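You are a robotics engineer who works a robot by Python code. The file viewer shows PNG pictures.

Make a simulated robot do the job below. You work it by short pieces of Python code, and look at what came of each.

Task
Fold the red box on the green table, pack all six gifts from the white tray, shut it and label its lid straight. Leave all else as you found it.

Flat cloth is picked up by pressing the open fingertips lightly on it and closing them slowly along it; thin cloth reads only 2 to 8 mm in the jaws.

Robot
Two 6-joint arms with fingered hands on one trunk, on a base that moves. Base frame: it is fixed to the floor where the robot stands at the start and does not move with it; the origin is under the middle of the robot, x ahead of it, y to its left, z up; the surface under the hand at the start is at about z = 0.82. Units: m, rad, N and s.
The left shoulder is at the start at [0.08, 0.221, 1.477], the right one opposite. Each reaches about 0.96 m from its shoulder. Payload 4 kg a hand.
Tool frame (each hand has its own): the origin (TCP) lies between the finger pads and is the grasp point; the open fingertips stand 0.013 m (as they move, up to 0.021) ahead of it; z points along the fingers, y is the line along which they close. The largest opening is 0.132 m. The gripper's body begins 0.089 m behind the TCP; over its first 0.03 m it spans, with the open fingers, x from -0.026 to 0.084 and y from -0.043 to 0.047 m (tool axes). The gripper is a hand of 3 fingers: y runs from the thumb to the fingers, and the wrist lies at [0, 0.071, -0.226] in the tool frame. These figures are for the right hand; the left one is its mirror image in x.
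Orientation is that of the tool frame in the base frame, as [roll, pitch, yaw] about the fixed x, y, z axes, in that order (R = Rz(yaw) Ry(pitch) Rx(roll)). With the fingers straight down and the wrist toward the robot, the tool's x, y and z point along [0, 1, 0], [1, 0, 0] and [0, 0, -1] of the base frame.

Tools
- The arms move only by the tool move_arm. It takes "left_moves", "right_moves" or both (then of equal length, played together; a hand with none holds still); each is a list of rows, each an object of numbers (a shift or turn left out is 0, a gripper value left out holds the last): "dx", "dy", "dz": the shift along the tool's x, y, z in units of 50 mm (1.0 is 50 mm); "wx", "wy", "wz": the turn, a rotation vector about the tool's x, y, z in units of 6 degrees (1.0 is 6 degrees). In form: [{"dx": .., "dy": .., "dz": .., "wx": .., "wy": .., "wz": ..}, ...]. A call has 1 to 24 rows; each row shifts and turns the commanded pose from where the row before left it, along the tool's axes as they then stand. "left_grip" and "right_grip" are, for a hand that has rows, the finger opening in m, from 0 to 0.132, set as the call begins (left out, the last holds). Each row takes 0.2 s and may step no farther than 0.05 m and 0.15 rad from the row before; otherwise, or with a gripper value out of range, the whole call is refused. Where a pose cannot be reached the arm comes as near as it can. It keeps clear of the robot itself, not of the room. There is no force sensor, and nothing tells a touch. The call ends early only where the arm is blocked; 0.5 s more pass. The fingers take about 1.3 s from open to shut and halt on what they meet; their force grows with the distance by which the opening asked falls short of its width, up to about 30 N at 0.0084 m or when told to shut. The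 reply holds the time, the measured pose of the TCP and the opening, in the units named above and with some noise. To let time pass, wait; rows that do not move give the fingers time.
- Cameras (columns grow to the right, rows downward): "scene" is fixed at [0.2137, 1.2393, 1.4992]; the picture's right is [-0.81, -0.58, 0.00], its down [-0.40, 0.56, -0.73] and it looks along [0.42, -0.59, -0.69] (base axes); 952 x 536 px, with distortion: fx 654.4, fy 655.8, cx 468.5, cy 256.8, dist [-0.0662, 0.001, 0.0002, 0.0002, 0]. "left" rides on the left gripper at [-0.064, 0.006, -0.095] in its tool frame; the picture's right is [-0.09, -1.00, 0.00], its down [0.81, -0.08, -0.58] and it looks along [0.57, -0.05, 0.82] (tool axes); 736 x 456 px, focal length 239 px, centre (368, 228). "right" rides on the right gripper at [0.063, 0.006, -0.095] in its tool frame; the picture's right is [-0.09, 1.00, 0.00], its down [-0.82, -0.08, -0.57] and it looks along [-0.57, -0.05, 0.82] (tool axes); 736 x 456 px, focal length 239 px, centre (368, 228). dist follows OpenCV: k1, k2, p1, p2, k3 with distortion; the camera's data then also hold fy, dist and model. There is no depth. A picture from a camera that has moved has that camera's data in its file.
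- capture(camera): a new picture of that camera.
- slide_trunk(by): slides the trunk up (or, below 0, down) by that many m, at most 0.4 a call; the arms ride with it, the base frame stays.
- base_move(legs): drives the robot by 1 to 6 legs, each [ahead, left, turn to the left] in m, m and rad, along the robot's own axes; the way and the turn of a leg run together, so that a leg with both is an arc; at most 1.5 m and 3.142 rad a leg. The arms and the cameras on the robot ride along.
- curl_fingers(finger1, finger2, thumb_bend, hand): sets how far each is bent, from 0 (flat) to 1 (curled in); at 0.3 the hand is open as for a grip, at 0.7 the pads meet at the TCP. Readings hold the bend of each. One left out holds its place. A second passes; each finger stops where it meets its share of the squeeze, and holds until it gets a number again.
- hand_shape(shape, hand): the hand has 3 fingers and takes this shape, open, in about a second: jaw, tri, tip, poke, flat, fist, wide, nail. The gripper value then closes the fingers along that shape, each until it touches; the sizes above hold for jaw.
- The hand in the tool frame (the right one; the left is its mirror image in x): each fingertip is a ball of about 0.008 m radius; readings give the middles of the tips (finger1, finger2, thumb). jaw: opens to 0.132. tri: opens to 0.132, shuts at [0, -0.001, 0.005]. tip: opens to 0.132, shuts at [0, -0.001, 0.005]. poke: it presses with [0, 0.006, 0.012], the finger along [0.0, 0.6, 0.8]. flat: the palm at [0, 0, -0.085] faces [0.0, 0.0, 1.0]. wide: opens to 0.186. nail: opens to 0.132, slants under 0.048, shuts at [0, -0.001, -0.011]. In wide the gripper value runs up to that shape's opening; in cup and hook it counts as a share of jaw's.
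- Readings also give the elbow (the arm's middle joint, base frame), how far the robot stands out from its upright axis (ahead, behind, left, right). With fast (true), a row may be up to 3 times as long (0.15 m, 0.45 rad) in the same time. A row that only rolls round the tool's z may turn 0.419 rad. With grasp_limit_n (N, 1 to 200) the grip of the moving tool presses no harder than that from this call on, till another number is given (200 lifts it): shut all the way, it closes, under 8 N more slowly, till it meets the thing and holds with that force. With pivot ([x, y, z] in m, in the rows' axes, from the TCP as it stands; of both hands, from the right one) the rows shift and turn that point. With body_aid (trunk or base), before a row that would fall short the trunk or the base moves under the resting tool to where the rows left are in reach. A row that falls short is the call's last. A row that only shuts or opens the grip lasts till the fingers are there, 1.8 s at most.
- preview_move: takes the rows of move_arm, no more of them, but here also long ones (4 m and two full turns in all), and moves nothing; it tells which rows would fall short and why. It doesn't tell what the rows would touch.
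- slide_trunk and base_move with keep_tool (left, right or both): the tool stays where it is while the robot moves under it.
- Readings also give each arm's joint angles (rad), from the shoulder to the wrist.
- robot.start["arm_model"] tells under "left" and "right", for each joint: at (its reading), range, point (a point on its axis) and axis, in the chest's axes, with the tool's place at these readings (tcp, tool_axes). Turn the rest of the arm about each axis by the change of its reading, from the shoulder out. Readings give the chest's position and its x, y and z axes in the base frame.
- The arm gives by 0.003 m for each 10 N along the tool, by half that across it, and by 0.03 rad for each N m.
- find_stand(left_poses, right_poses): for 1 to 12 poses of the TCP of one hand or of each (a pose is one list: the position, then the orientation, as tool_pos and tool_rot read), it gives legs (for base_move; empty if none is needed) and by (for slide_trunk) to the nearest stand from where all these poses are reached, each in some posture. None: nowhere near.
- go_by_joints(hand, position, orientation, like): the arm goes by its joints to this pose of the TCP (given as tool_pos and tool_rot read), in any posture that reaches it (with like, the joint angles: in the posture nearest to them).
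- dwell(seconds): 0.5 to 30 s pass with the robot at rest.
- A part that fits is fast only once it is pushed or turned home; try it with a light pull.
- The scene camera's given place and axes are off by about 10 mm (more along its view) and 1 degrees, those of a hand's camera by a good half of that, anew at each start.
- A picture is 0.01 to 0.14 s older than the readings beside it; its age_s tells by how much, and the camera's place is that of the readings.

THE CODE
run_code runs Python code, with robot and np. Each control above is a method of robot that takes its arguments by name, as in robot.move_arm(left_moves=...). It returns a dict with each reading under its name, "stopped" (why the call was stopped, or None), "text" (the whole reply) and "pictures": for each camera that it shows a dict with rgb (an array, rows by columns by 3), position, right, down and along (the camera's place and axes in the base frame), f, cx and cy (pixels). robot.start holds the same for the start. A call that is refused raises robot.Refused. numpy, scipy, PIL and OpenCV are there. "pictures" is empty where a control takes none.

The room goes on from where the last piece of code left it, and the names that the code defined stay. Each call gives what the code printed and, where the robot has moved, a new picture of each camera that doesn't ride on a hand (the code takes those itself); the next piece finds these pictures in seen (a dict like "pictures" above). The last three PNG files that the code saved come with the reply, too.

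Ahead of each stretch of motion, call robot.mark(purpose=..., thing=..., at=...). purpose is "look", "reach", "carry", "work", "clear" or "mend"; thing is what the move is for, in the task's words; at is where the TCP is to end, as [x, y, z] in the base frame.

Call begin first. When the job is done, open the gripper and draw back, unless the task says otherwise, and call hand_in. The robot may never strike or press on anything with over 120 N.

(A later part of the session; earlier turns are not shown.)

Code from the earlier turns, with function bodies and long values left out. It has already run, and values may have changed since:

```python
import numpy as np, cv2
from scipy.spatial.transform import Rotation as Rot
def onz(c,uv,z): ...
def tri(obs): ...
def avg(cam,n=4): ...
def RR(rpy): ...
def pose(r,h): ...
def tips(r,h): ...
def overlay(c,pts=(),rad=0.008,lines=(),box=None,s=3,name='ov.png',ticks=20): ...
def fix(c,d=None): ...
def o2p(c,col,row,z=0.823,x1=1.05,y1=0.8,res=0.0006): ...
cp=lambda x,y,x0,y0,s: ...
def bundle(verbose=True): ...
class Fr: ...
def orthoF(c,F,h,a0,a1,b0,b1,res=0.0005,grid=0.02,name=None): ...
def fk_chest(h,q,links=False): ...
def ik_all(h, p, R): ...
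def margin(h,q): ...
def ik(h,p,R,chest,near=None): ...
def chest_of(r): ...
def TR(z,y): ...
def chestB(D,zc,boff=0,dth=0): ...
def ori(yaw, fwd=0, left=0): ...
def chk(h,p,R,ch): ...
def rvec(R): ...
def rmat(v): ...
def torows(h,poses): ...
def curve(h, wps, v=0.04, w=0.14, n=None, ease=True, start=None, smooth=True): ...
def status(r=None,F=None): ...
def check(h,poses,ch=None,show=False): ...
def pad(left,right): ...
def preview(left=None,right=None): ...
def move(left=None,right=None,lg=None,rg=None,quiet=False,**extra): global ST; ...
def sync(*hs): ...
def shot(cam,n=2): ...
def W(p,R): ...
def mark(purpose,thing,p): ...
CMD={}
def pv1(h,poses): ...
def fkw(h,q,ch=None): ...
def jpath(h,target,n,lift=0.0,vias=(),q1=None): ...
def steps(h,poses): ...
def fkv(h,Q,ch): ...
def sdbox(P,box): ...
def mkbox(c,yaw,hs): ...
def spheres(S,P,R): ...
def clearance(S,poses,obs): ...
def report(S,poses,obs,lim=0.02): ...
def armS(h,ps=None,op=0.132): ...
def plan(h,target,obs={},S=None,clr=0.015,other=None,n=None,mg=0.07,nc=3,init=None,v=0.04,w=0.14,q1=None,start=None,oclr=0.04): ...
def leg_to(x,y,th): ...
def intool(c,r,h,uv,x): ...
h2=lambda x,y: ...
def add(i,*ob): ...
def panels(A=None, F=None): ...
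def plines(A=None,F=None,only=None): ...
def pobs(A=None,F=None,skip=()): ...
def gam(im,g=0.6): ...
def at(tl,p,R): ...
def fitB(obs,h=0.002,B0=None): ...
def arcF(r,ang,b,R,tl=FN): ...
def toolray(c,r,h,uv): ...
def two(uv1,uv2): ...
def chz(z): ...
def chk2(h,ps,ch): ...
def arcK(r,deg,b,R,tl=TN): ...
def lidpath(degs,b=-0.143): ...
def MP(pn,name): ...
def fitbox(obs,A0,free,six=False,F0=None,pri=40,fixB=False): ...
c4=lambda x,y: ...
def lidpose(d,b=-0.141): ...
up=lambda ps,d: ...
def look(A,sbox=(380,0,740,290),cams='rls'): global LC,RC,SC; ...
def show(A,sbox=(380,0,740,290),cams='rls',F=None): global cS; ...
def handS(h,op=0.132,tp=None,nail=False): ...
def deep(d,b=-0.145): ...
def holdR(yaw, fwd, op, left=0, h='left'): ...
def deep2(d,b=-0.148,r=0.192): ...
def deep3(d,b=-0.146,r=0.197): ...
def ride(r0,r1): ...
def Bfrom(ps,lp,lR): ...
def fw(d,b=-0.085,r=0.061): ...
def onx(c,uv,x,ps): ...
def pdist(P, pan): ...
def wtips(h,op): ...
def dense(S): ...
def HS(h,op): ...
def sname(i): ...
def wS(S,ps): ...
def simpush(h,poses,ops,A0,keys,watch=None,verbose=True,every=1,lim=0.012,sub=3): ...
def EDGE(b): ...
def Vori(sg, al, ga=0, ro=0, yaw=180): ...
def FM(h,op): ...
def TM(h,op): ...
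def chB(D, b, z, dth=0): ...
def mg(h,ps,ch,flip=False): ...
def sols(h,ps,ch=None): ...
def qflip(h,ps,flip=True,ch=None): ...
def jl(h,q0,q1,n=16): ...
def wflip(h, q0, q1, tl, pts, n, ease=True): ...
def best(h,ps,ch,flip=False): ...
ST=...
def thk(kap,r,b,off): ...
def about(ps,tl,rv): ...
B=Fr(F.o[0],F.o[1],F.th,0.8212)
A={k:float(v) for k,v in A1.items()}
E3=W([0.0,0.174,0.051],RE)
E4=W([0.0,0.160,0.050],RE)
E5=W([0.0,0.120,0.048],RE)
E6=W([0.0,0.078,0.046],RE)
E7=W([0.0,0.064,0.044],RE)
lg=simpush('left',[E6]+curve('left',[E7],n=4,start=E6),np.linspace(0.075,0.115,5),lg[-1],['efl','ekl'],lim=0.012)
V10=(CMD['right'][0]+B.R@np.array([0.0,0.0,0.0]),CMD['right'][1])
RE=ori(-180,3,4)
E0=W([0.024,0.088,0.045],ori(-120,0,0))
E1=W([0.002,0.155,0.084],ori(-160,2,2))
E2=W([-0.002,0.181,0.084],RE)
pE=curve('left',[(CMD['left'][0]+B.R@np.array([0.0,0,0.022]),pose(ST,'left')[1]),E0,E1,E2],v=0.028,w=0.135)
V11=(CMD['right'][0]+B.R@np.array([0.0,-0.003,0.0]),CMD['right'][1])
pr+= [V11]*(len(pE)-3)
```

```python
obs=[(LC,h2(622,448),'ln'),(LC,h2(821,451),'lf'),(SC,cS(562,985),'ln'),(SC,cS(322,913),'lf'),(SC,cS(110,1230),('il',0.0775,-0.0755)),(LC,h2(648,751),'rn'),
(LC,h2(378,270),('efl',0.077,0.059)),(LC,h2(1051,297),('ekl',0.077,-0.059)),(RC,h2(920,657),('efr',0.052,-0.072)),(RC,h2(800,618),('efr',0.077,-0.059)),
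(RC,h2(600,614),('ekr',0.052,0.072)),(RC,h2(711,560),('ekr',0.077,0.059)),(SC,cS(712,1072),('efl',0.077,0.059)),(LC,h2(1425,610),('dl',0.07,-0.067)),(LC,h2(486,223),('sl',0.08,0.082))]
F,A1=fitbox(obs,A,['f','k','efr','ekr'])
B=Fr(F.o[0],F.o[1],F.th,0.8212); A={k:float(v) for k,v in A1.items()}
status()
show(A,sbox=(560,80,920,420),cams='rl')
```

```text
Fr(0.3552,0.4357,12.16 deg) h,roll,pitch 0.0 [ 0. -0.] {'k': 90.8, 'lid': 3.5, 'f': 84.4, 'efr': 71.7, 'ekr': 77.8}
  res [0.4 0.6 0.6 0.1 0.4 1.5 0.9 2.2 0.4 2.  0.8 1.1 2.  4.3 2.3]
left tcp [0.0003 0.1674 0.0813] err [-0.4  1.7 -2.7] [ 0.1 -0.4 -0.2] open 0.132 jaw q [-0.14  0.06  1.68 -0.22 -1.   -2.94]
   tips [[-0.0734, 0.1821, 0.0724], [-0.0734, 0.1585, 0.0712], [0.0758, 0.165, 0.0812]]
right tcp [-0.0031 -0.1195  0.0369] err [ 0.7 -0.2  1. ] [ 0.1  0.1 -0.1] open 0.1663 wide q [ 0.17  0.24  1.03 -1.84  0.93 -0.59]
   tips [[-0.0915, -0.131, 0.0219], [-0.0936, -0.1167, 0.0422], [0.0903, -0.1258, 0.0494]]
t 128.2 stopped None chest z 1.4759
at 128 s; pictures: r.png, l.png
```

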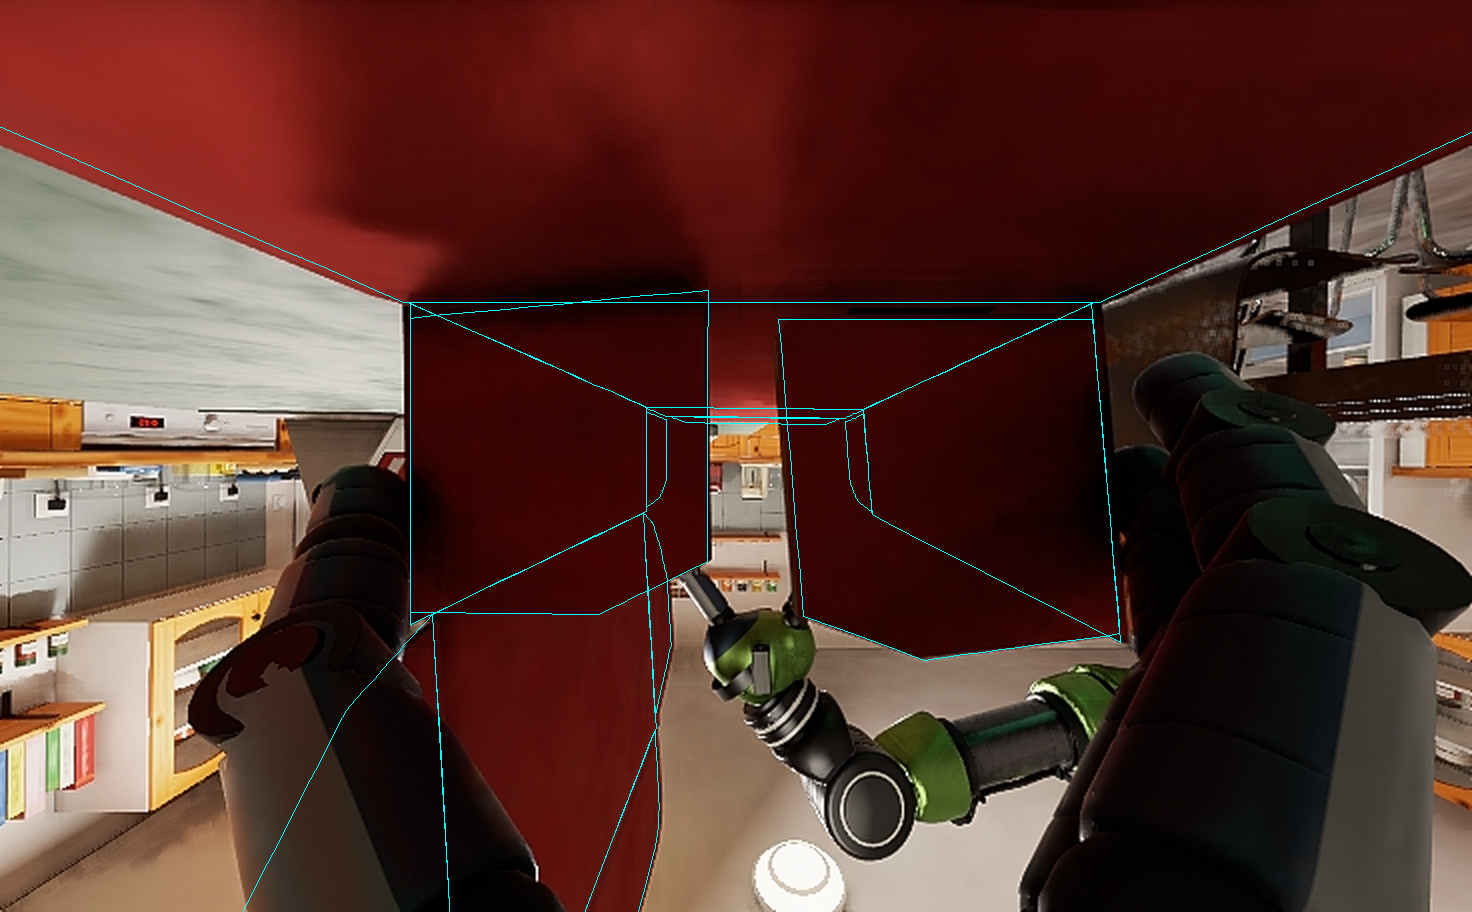

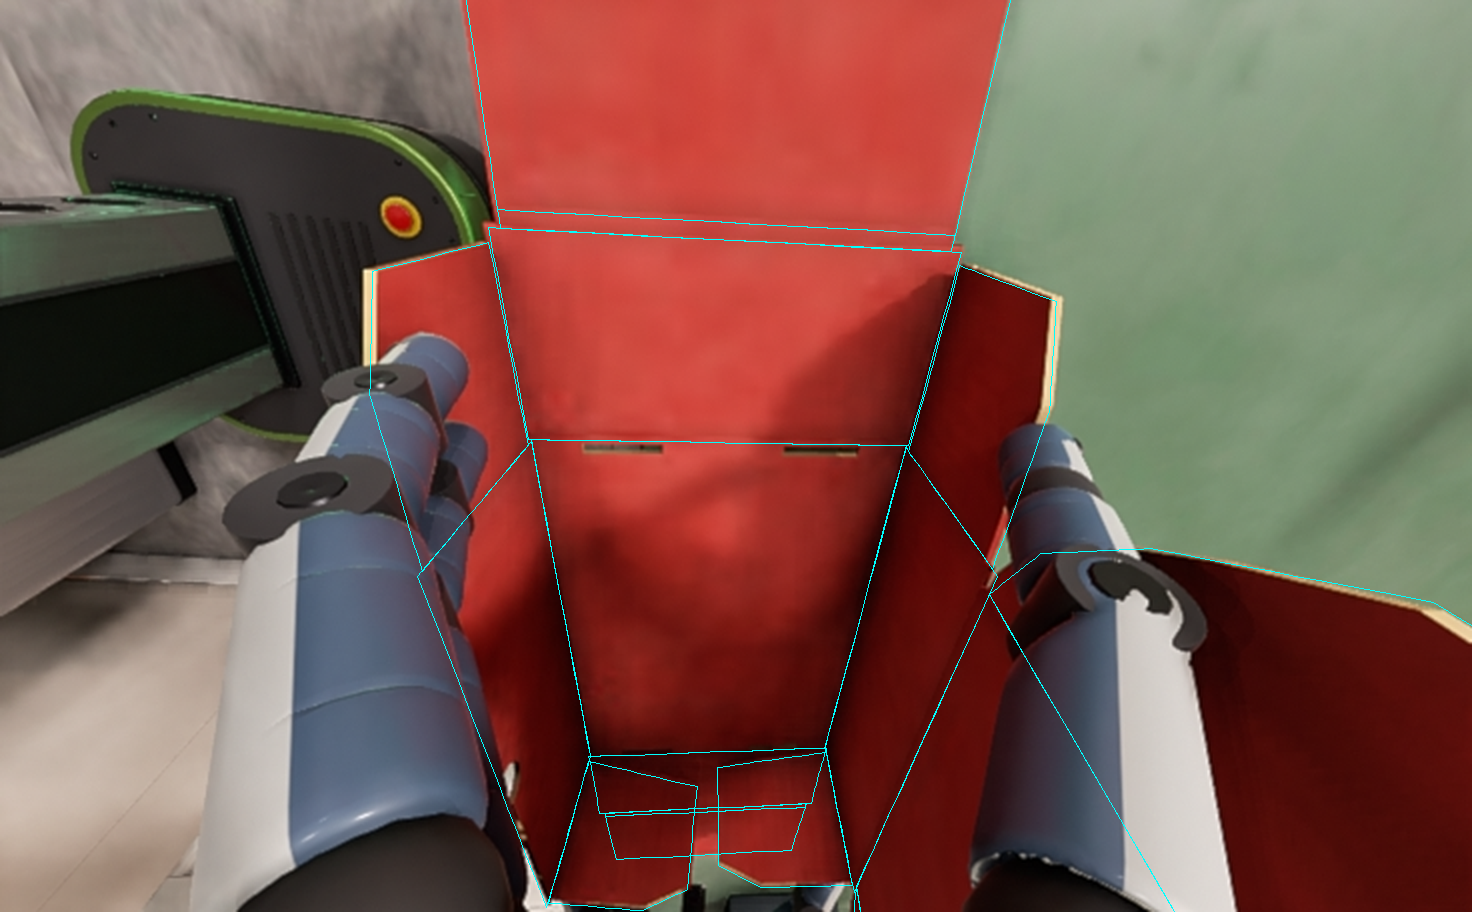

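```python
# better estimate of the left arm's aim now that it is free
ps=[pose(robot.capture(camera='left'),'left') if False else None]
print(CMD['left'][0],pose(ST,'left')[0])
RE=ori(-180,2,4)
E2=W([-0.004,0.197,0.092],RE)
print(best('left',E2,chest_of(ST)))
print('open'); simpush('left',[E2]*5,np.linspace(0.132,0.186,5),A,[],lim=0.015);
E3a=W([-0.004,0.192,0.068],RE); E3=W([-0.004,0.181,0.054],RE)
print('down'); lg=simpush('left',[E2]+curve('left',[E3a,E3],n=5,start=E2),0.1855,A,['efl','ekl'],lim=0.012);
E4=W([-0.003,0.165,0.050],RE)
print('close'); lg=simpush('left',[E3]+curve('left',[E4],n=7,start=E3),np.linspace(0.1855,0.075,8),lg[-1],['efl','ekl'],lim=0.012);
print('close first'); lg=simpush('left',[E3]*8,np.linspace(0.1855,0.075,8),dict(A,efl=5,ekl=5),['efl','ekl'],lim=0.012);
```

```text
[0.3211 0.5978 0.9052] [0.3203 0.5994 0.9025]
[-0.07  0.06  1.71 -0.17 -1.06 -2.99] m=0.01
open
0 {} {} ['efl:f2@0 10', 'dl:th@60 11']
1 {} {} ['efl:f2@0 10', 'dl:th@60 8']
2 {} {} ['efl:f2@0 13', 'dl:th@56 5']
3 {} {} ['dl:th@56 2']
4 {} {} ['dl:th@56 0']
down
0 {'efl': 0, 'ekl': 0} {} ['dl:th@56 0']
1 {'efl': 0, 'ekl': 0} {} ['dl:th@56 0']
2 {'efl': 0, 'ekl': 0} {} ['efl:f2@0 11', 'dl:th@67 2']
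3 {'efl': 0, 'ekl': 0} {} ['efl:f2@7 5', 'dl:th@67 4']
4 {'efl': 0, 'ekl': 0} {} ['efl:f2@15 0', 'ekl:th@3 6', 'dl:th@67 4']
5 {'efl': 3, 'ekl': 0} {'efl': ('f2@22', [45, 77, -8])} ['ekl:th@11 4', 'dl:th@64 3']
close
0 {'efl': 3, 'ekl': 0} {} ['efl:f2@22 0', 'ekl:th@11 4', 'dl:th@64 3']
1 {'efl': 19, 'ekl': 6} {'efl': ('f2@33', [43, 78, -9]), 'ekl': ('th@15', [56, -73, -9])} ['dl:th@64 6']
2 {'efl': 34, 'ekl': 16} {'efl': ('f2@41', [43, 78, -9]), 'ekl': ('th@22', [53, -73, -10])} ['dl:th@64 10']
3 {'efl': 44, 'ekl': 24} {'efl': ('f2@45', [43, 77, -9]), 'ekl': ('th@30', [51, -75, -9])} []
4 {'efl': 50, 'ekl': 30} {'ekl': ('th@30', [49, -73, -10])} ['efl:f2@45 2', 'dl:th@67 12']
5 {'efl': 52, 'ekl': 36} {'efl': ('f2@41', [39, 73, -10]), 'ekl': ('th@0', [51, -48, -9])} ['dl:th@67 11']
6 {'efl': 58, 'ekl': 45} {'efl': ('f2@45', [38, 75, -10]), 'ekl': ('th@0', [53, -47, -9])} ['dl:th@67 12']
7 {'efl': 63, 'ekl': 52} {'efl': ('f2@45', [40, 74, -10]), 'ekl': ('th@0', [56, -47, -9])} []
close first
0 {'efl': 5, 'ekl': 5} {} ['efl:f2@22 1', 'ekl:th@15 8', 'dl:th@64 3']
1 {'efl': 18, 'ekl': 6} {'efl': ('f2@33', [45, 78, -8]), 'ekl': ('th@15', [57, -74, -9])} ['dl:th@67 7']
2 {'efl': 30, 'ekl': 14} {'efl': ('f2@37', [46, 76, -10]), 'ekl': ('th@18', [57, -71, -9])} ['dl:th@67 11']
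3 {'efl': 38, 'ekl': 21} {'efl': ('f2@41', [49, 76, -9]), 'ekl': ('th@22', [58, -70, -10])} []
4 {'efl': 41, 'ekl': 26} {'ekl': ('th@22', [59, -69, -10])} ['efl:f2@41 2']
5 {'efl': 41, 'ekl': 30} {'ekl': ('th@0', [63, -51, -9])} ['efl:f2@41 2']
6 {'efl': 42, 'ekl': 36} {'efl': ('f2@0', [55, 42, -9]), 'ekl': ('th@0', [66, -51, -9])} []
7 {'efl': 48, 'ekl': 42} {'efl': ('f2@0', [59, 42, -9]), 'ekl': ('th@0', [70, -51, -9])} []
at 128 s; pictures: none, as the robot has not moved
```

```python
def resync(h,n=4):
    P=[];Rs=[]
    for i in range(n):
        r=robot.capture(camera='scene'); p,R=pose(r,h); P.append(p); Rs.append(R)
    CMD[h]=(np.mean(P,0),Rot.from_matrix(np.array(Rs)).mean().as_matrix()); print('resync',h,np.round(np.std(P,0)*1000,1),r['clock'])
try: resync('left')
except Exception as e: print('no readings in capture',e); sync('left')
RE=ori(-178,3,2)
E2=W([-0.004,0.197,0.088],RE); print(best('left',E2,chest_of(ST)))
simpush('left',[E2]*5,np.linspace(0.132,0.186,5),A,[],lim=0.015);
mark('reach','left ears of the red box',W([-0.004,0.182,0.052],RE)[0])
move(left=curve('left',[E2],n=3),quiet=True)
ST=robot.hand_shape(shape='wide',hand='left')
E3a=W([-0.004,0.193,0.068],RE); E3=W([-0.004,0.183,0.056],RE)
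p=curve('left',[E3a,E3],n=4)
simpush('left',p,0.1855,A,['efl','ekl'],lim=0.012);
move(left=p)
look(A,sbox=(560,80,920,420),cams='rls')
```

```text
no readings in capture 'left_tool_pos'
[-0.06  0.04  1.71 -0.16 -1.02 -2.95] m=0.05
0 {} {} ['efl:f2@0 6', 'dl:th@64 14']
1 {} {} ['efl:f2@0 4', 'dl:th@60 12']
2 {} {} ['efl:f2@0 7', 'dl:th@60 9']
3 {} {} ['efl:f2@0 11', 'dl:th@56 6']
4 {} {} ['dl:th@56 5']
0 {'efl': 0, 'ekl': 0} {} ['dl:th@60 5']
1 {'efl': 0, 'ekl': 0} {} ['efl:f2@3 6', 'dl:th@67 7']
2 {'efl': 0, 'ekl': 0} {} ['efl:f2@15 0', 'ekl:th@0 10', 'dl:th@67 7']
3 {'efl': 2, 'ekl': 0} {'efl': ('f2@22', [45, 78, -8])} ['ekl:th@3 7', 'dl:th@67 6']
left tcp [-0.0031  0.182   0.0586] err [ 0.9 -1.   2.6] [ 0.2  0.2 -0.1] open 0.1855 wide q [-0.1   0.04  1.63 -0.21 -0.95 -2.89]
   tips [[-0.1061, 0.1903, 0.0671], [-0.1049, 0.166, 0.0652], [0.0992, 0.1853, 0.0794]]
right tcp [-0.003  -0.1192  0.0366] err [0.8 0.1 0.7] [ 0.1  0.  -0.2] open 0.168 wide q [ 0.17  0.23  1.03 -1.83  0.93 -0.59]
   tips [[-0.0933, -0.1316, 0.0221], [-0.0939, -0.1174, 0.0421], [0.0904, -0.1256, 0.0493]]
t 131.6 stopped None chest z 1.4759
at 132 s; pictures: scene, r.png, l.png, s.png
```

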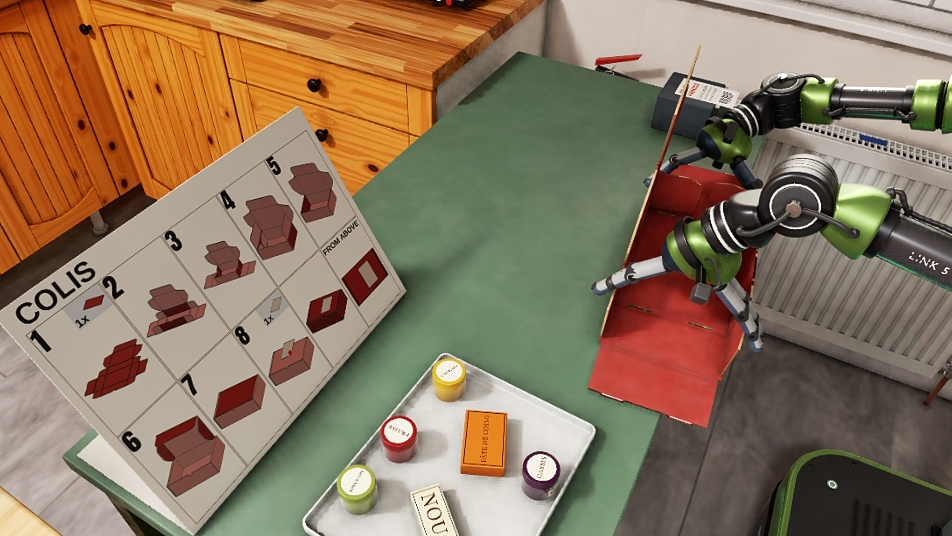

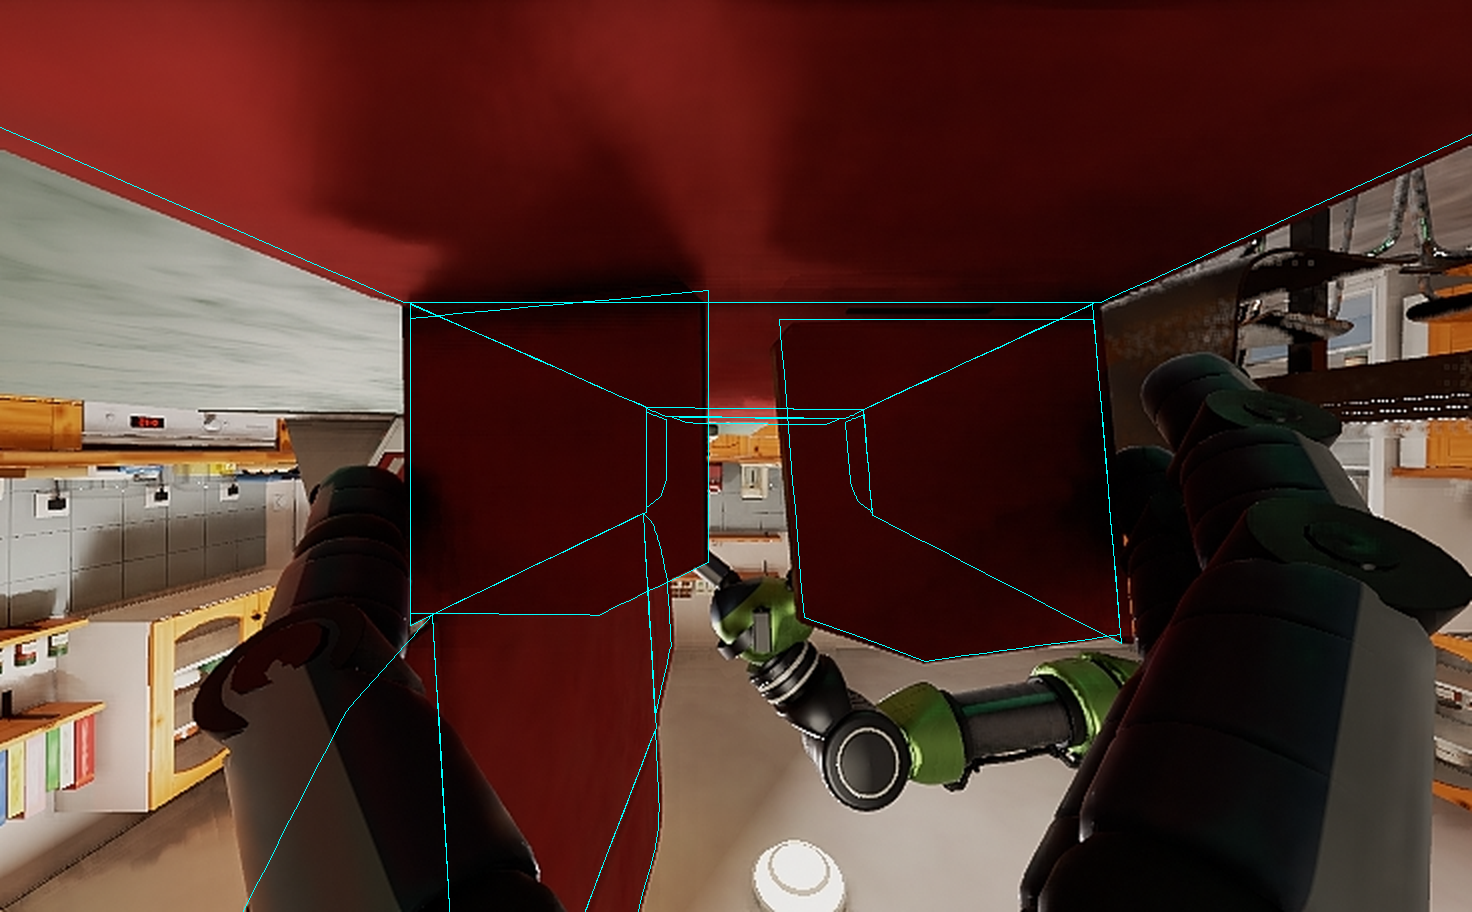

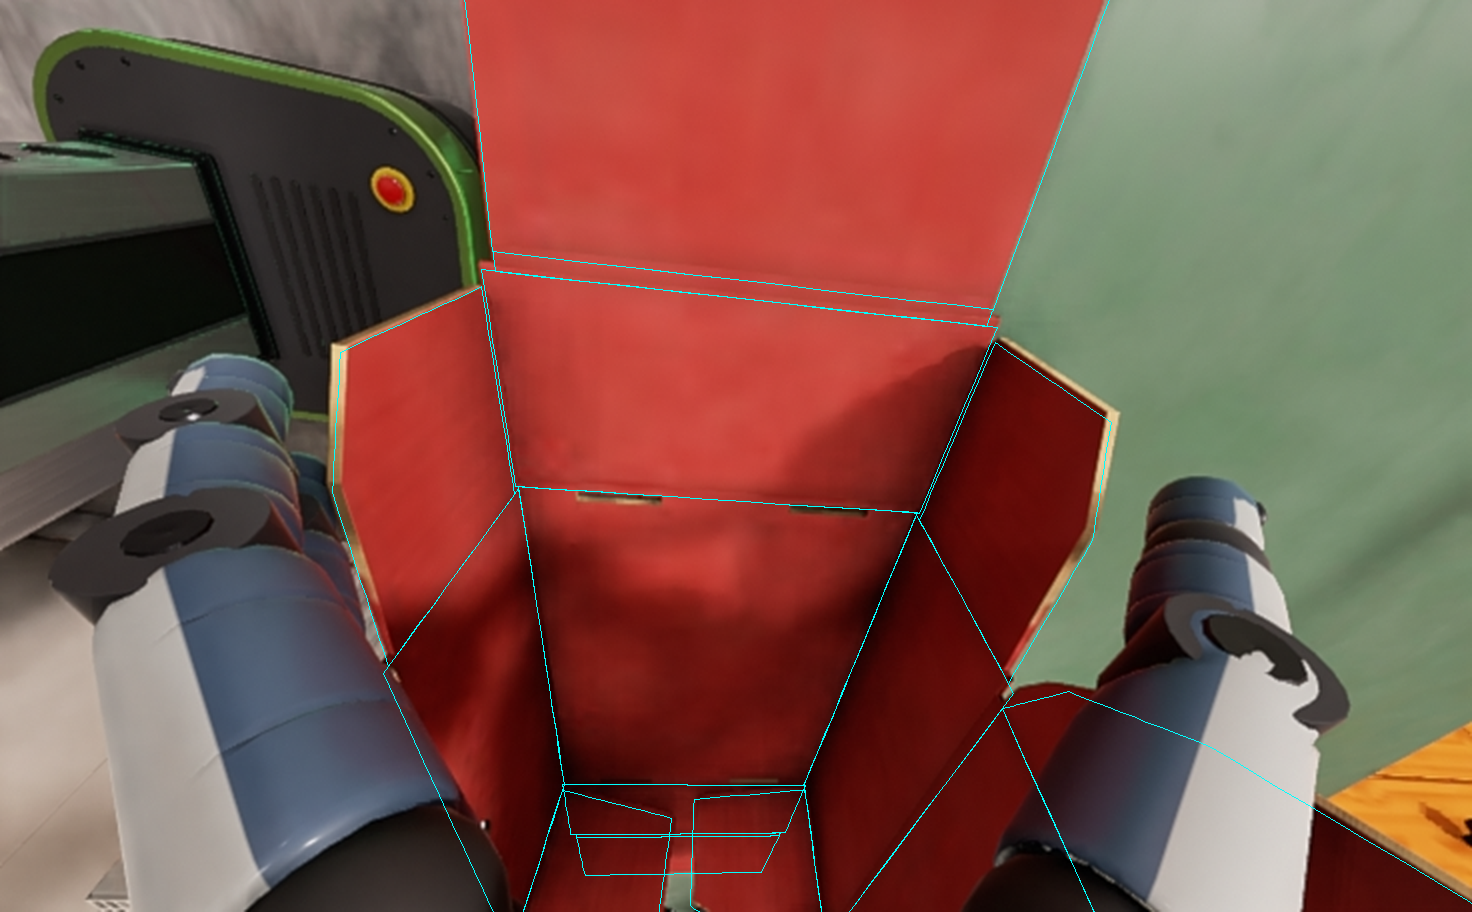

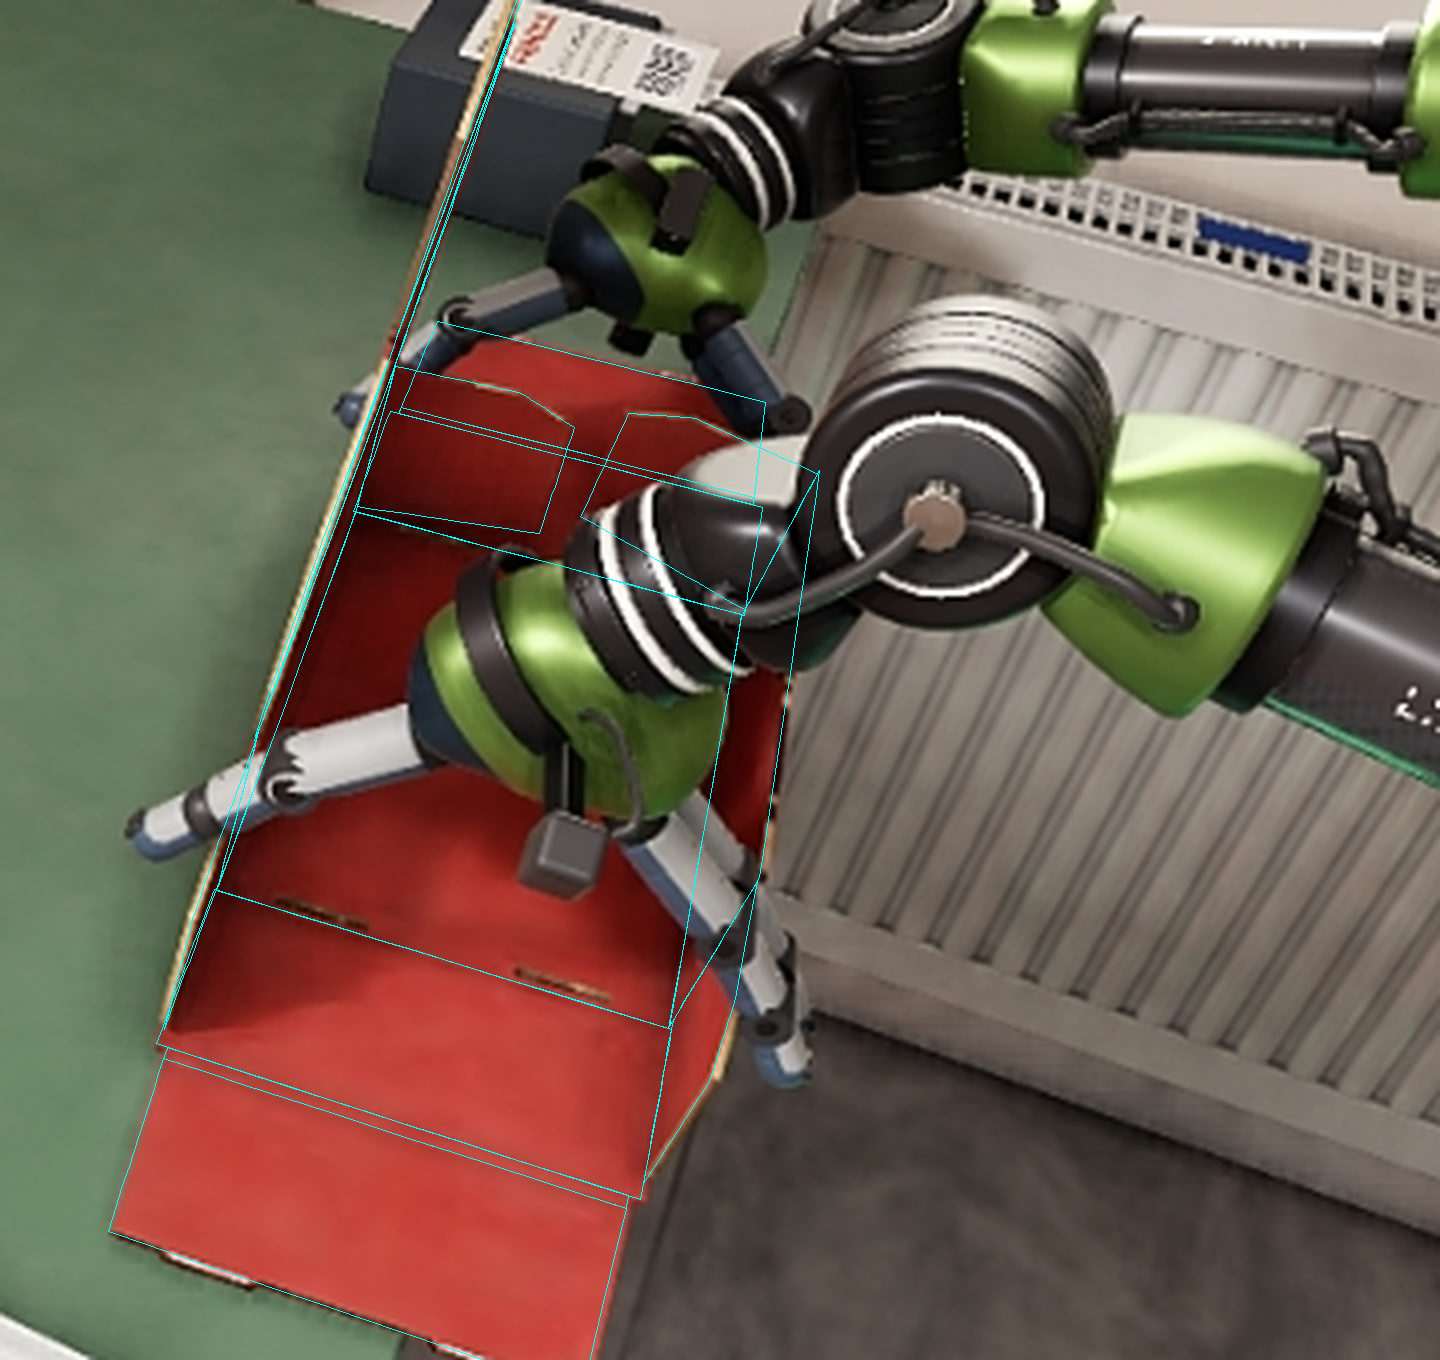

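```python
def nudge(h,d): CMD[h]=(CMD[h][0]+B.R@(np.array(d)/1000),CMD[h][1])
nudge('left',[0.7,-1.3,2.6])
RE=ori(-178,-0.5,3)
E3=W([-0.006,0.179,0.050],RE); print(best('left',E3,chest_of(ST)))
p=curve('left',[E3],n=3)
lg=simpush('left',[CMD['left']]+p,0.1855,A,['efl','ekl'],lim=0.012);
print(np.round([B.l(E3[0]+E3[1]@t) for t in wtips('left',.1855)],4))
E4=W([-0.003,0.166,0.048],RE)
print('close'); lg=simpush('left',[E3]+curve('left',[E4],n=7,start=E3),np.linspace(0.1855,0.075,8),lg[-1],['efl','ekl'],lim=0.012);
```

```text
[-0.11  0.08  1.57 -0.21 -0.99 -2.89] m=0.12
0 {'efl': 2, 'ekl': 0} {'efl': ('f2@18', [44, 78, -8])} ['ekl:th@0 8', 'dl:th@64 4']
1 {'efl': 2, 'ekl': 0} {} ['efl:f2@18 0', 'ekl:th@3 5', 'dl:th@67 5']
2 {'efl': 2, 'ekl': 0} {'efl': ('f2@22', [42, 78, -8])} ['ekl:th@11 3', 'dl:th@67 6']
3 {'efl': 3, 'ekl': 0} {} ['efl:f2@22 0', 'ekl:th@15 -0', 'dl:th@67 6']
[[-0.1065  0.1868  0.0631]
 [-0.1057  0.1629  0.0618]
 [ 0.0953  0.1819  0.0621]]
close
0 {'efl': 3, 'ekl': 0} {} ['efl:f2@22 0', 'ekl:th@15 -0', 'dl:th@67 6']
1 {'efl': 21, 'ekl': 9} {'efl': ('f2@33', [39, 78, -9]), 'ekl': ('th@22', [57, -72, -9])} ['dl:th@67 9']
2 {'efl': 38, 'ekl': 18} {'efl': ('f2@41', [40, 77, -9]), 'ekl': ('th@30', [55, -72, -10])} []
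3 {'efl': 48, 'ekl': 25} {'efl': ('f2@45', [41, 77, -10]), 'ekl': ('th@37', [53, -75, -10])} []
4 {'efl': 53, 'ekl': 29} {'ekl': ('th@37', [52, -73, -10])} ['efl:f2@45 1']
5 {'efl': 54, 'ekl': 36} {'efl': ('f2@41', [38, 73, -10]), 'ekl': ('th@0', [54, -43, -9])} ['dl:th@67 12']
6 {'efl': 60, 'ekl': 44} {'efl': ('f2@45', [39, 76, -10]), 'ekl': ('th@0', [55, -43, -9])} ['dl:th@67 12']
7 {'efl': 64, 'ekl': 50} {'efl': ('f2@45', [41, 74, -10]), 'ekl': ('th@0', [59, -43, -9])} []
at 132 s; pictures: none, as the robot has not moved
```

```python
mark('work','left ears of the red box',E4[0])
move(left=curve('left',[E3],n=2),quiet=True)
move(left=curve('left',[E4],n=9),lg=0.080)
A.update(efl=58,ekl=46)
look(A,sbox=(560,80,920,420),cams='rls')
```

```text
left tcp [-0.0031  0.1678  0.046 ] err [-0.1  1.8 -2. ] [-0.2  0.3  0.2] open 0.1635 wide q [-0.14  0.09  1.56 -0.23 -0.99 -2.85]
   tips [[-0.0865, 0.1768, 0.0484], [-0.0917, 0.1516, 0.0523], [0.0833, 0.1706, 0.0489]]
right tcp [-0.0029 -0.1195  0.0365] err [ 0.9 -0.2  0.6] [ 0.1  0.1 -0.4] open 0.1691 wide q [ 0.17  0.23  1.03 -1.83  0.93 -0.59]
   tips [[-0.094, -0.1314, 0.0224], [-0.0946, -0.1168, 0.0424], [0.0914, -0.1273, 0.0504]]
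t 134.8 stopped None chest z 1.4759
at 135 s; pictures: scene, r.png, l.png, s.png
```

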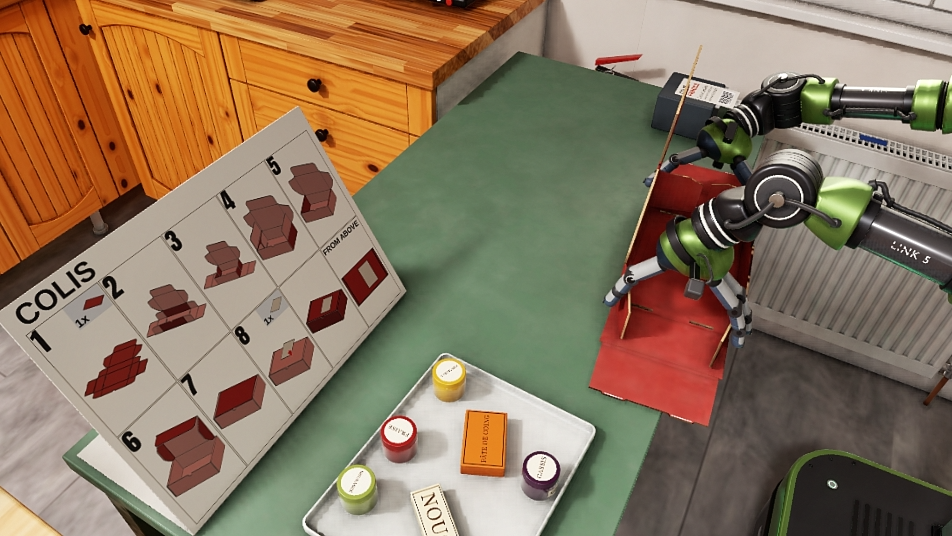

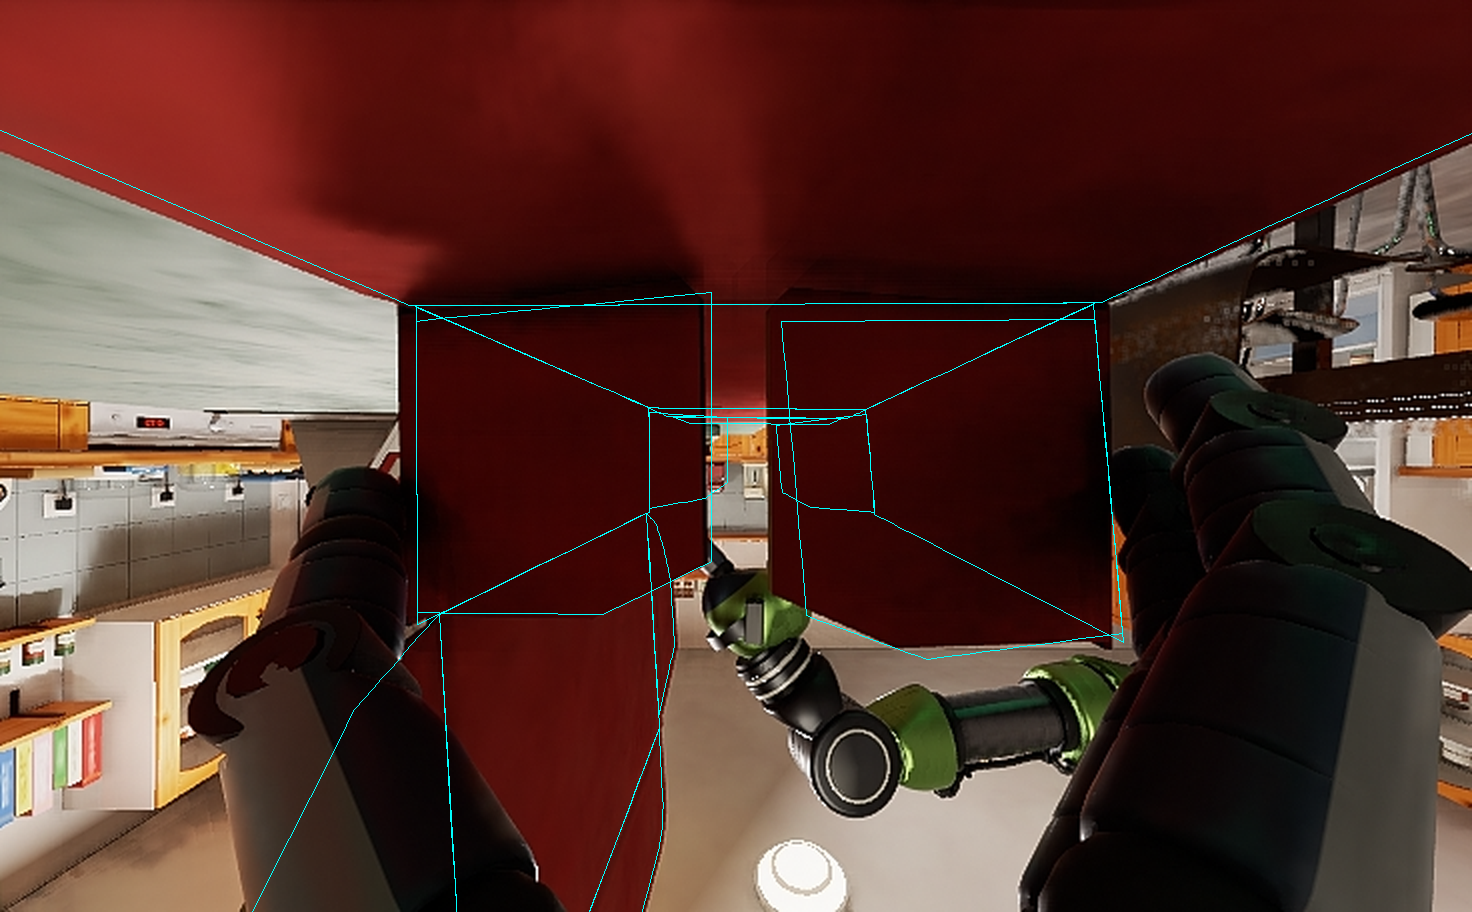

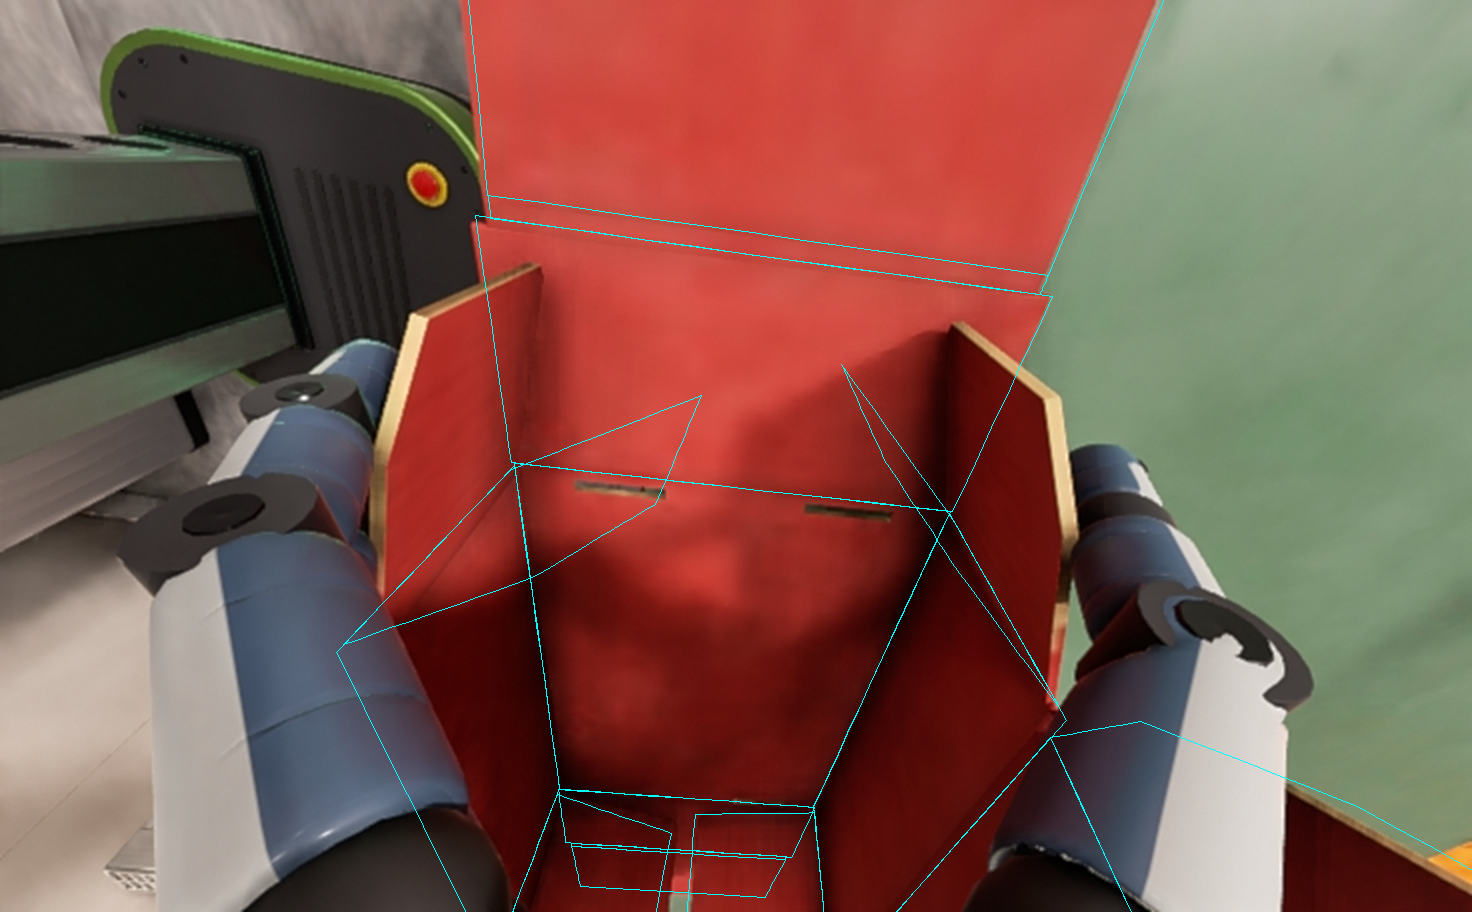

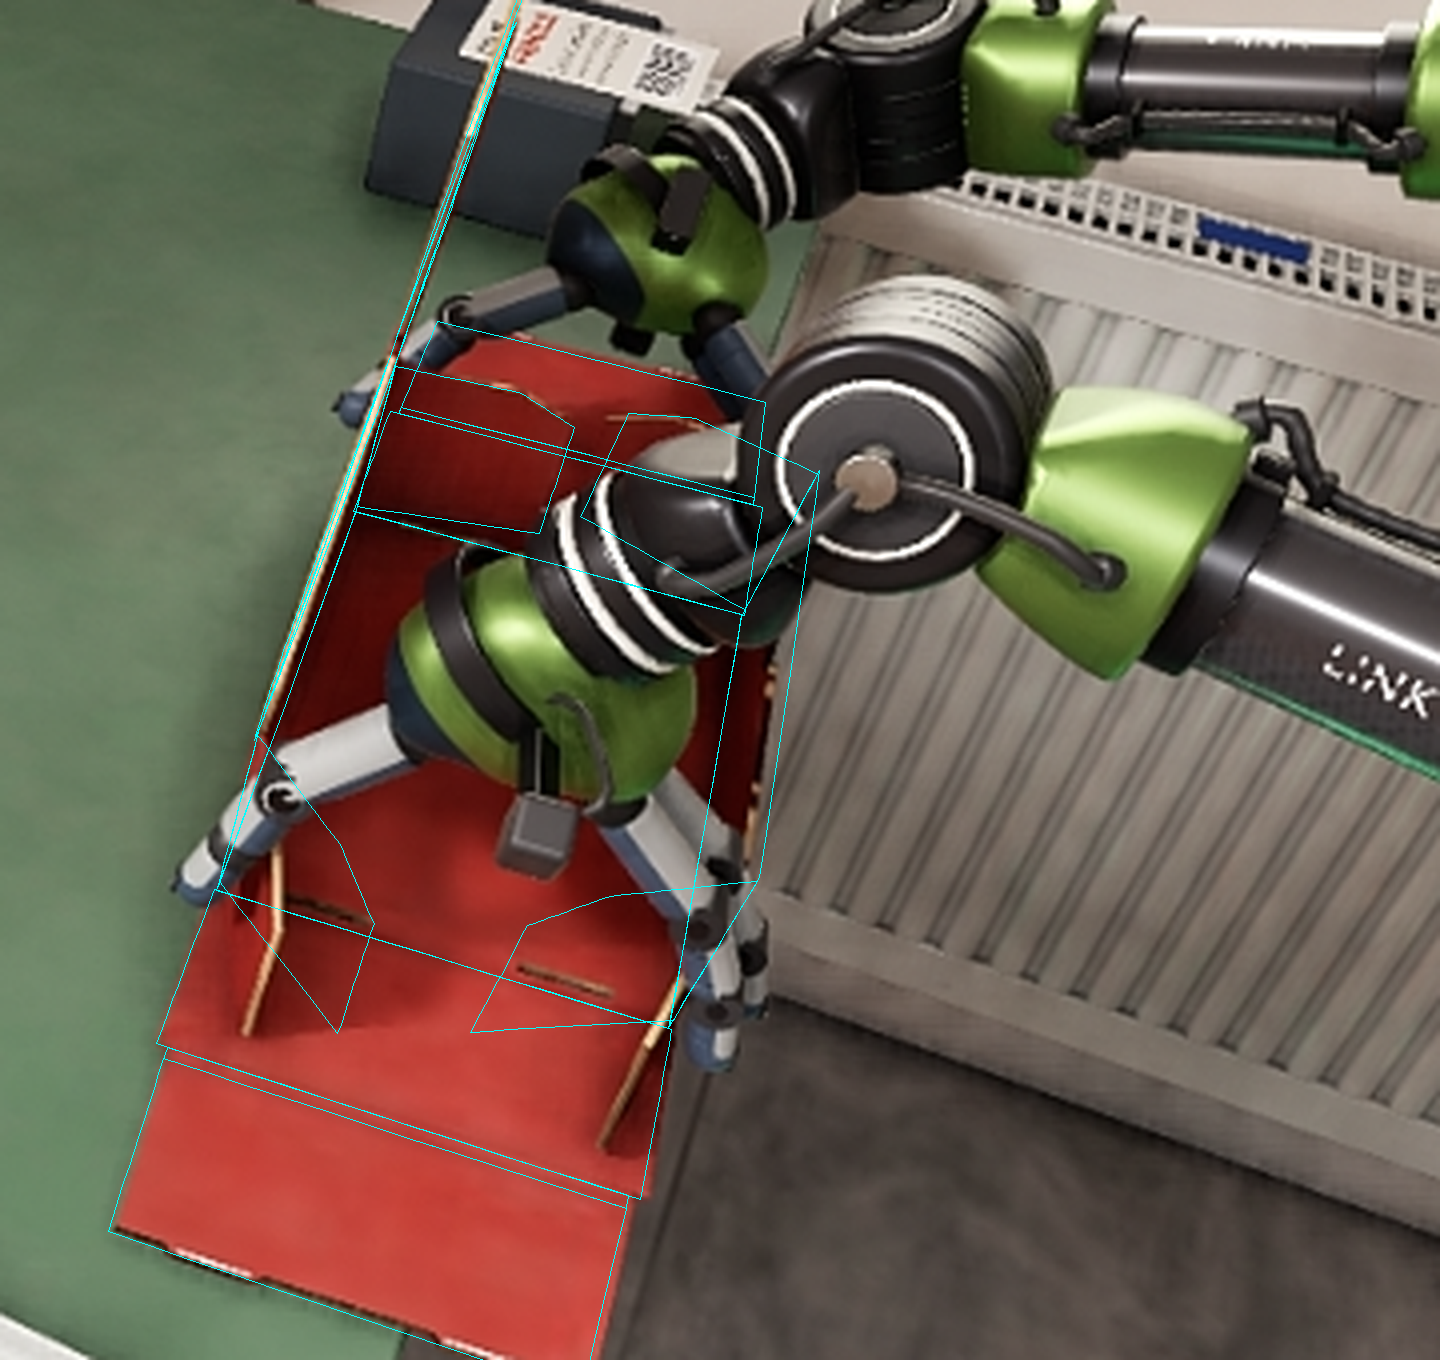

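```python
obs=[(LC,h2(620,489),'ln'),(LC,h2(848,513),'lf'),(SC,cS(564,981),'ln'),(SC,cS(114,1226),('il',0.0775,-0.0755)),
(LC,h2(426,317),('efl',0.077,0.059)),(LC,h2(1046,399),('ekl',0.077,-0.059)),(RC,h2(900,648),('efr',0.052,-0.072)),(RC,h2(773,594),('efr',0.077,-0.059)),
(RC,h2(598,614),('ekr',0.052,0.072)),(RC,h2(705,560),('ekr',0.077,0.059)),(SC,cS(648,1046),('efl',0.077,0.059)),(SC,cS(283,934),('ekl',0.077,-0.059)),(LC,h2(472,224),('sl',0.08,0.082)),(RC,h2(408,303),('back',0,-0.1215)),(RC,h2(1101,303),('front',0,0.1215))]
A.update(efl=20,ekl=20)
F,A1=fitbox(obs,A,['f','k','efr','ekr','efl','ekl'])
B=Fr(F.o[0],F.o[1],F.th,0.8212); A={k:float(v) for k,v in A1.items()}
status()
opR=0.180; tp=wtips('right',opR)
VG=at((tp[1]+tp[2])/2,[0.0,-0.1115,0.047],Vori(1,56,2.0,1.0))
print(np.round([B.l(VG[0]+VG[1]@t) for t in tp],4),np.round(B.l(VG[0]),4))
simpush('right',[VG],opR,dict(A,k=87,f=87),[],lim=0.02);
print(steps('right',[VG]))
```

```text
Fr(0.3561,0.4336,12.44 deg) h,roll,pitch 0.0 [-0.  0.] {'k': 92.2, 'lid': 3.5, 'f': 88.2, 'efr': 71.0, 'ekr': 74.3, 'efl': 13.5, 'ekl': 18.9}
  res [1.1 0.1 0.4 0.3 0.7 1.2 0.9 2.7 0.4 0.9 1.7 0.7 1.  1.6 4.9]
left tcp [-0.0026  0.1699  0.046 ] err [-0.1  1.8 -2. ] [-0.2  0.3  0.2] open 0.1635 wide q [-0.14  0.09  1.56 -0.23 -0.99 -2.85]
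   tips [[-0.086, 0.1794, 0.0484], [-0.0914, 0.1542, 0.0523], [0.0838, 0.1723, 0.0489]]
right tcp [-0.0038 -0.1174  0.0365] err [ 0.9 -0.2  0.6] [ 0.1  0.1 -0.4] open 0.1691 wide q [ 0.17  0.23  1.03 -1.83  0.93 -0.59]
   tips [[-0.095, -0.1288, 0.0224], [-0.0956, -0.1142, 0.0424], [0.0904, -0.1256, 0.0504]]
t 134.8 stopped None chest z 1.4759
[[-0.0973 -0.1246  0.0301]
 [-0.0981 -0.1112  0.05  ]
 [ 0.0981 -0.1118  0.044 ]] [-0.0005 -0.1064  0.0363]
0 {} {} ['front:f2@22 -5', 'back:th@18 -2', 'efr:f2@26 -5', 'ekr:th@26 -1', 'dr:th@60 16', 'ir:cam 18', 'table:cam 20']
(np.float64(0.011536022270287542), np.float64(0.0793333458276699))
at 135 s; pictures: none, as the robot has not moved
```

```python
mark('work','front and back walls of the red box',VG[0])
move(right=curve('right',[VG],n=4),rg=opR)
print(ST['left_bend'],ST['right_bend'])
look(A,sbox=(560,80,920,420),cams='rls')
```

```text
left tcp [-0.0026  0.1686  0.0476] err [-0.   0.4 -0.4] [-0.2  0.4  0.2] open 0.1609 wide q [-0.14  0.09  1.56 -0.24 -1.   -2.85]
   tips [[-0.0841, 0.1773, 0.0492], [-0.0909, 0.1529, 0.0532], [0.0838, 0.1712, 0.0495]]
right tcp [ 0.0015 -0.1087  0.0369] err [ 1.9 -2.3  0.6] [ 0.2 -0.  -0.4] open 0.1768 wide q [ 0.15  0.29  0.96 -1.87  0.96 -0.53]
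   tips [[-0.0953, -0.1273, 0.0303], [-0.0967, -0.1131, 0.0505], [0.0988, -0.115, 0.0447]]
t 136.2 stopped None chest z 1.476
[0.23, 0.16, 0.32] [0.07, 0.07, 0.31]
at 136 s; pictures: scene, r.png, l.png, s.png
```

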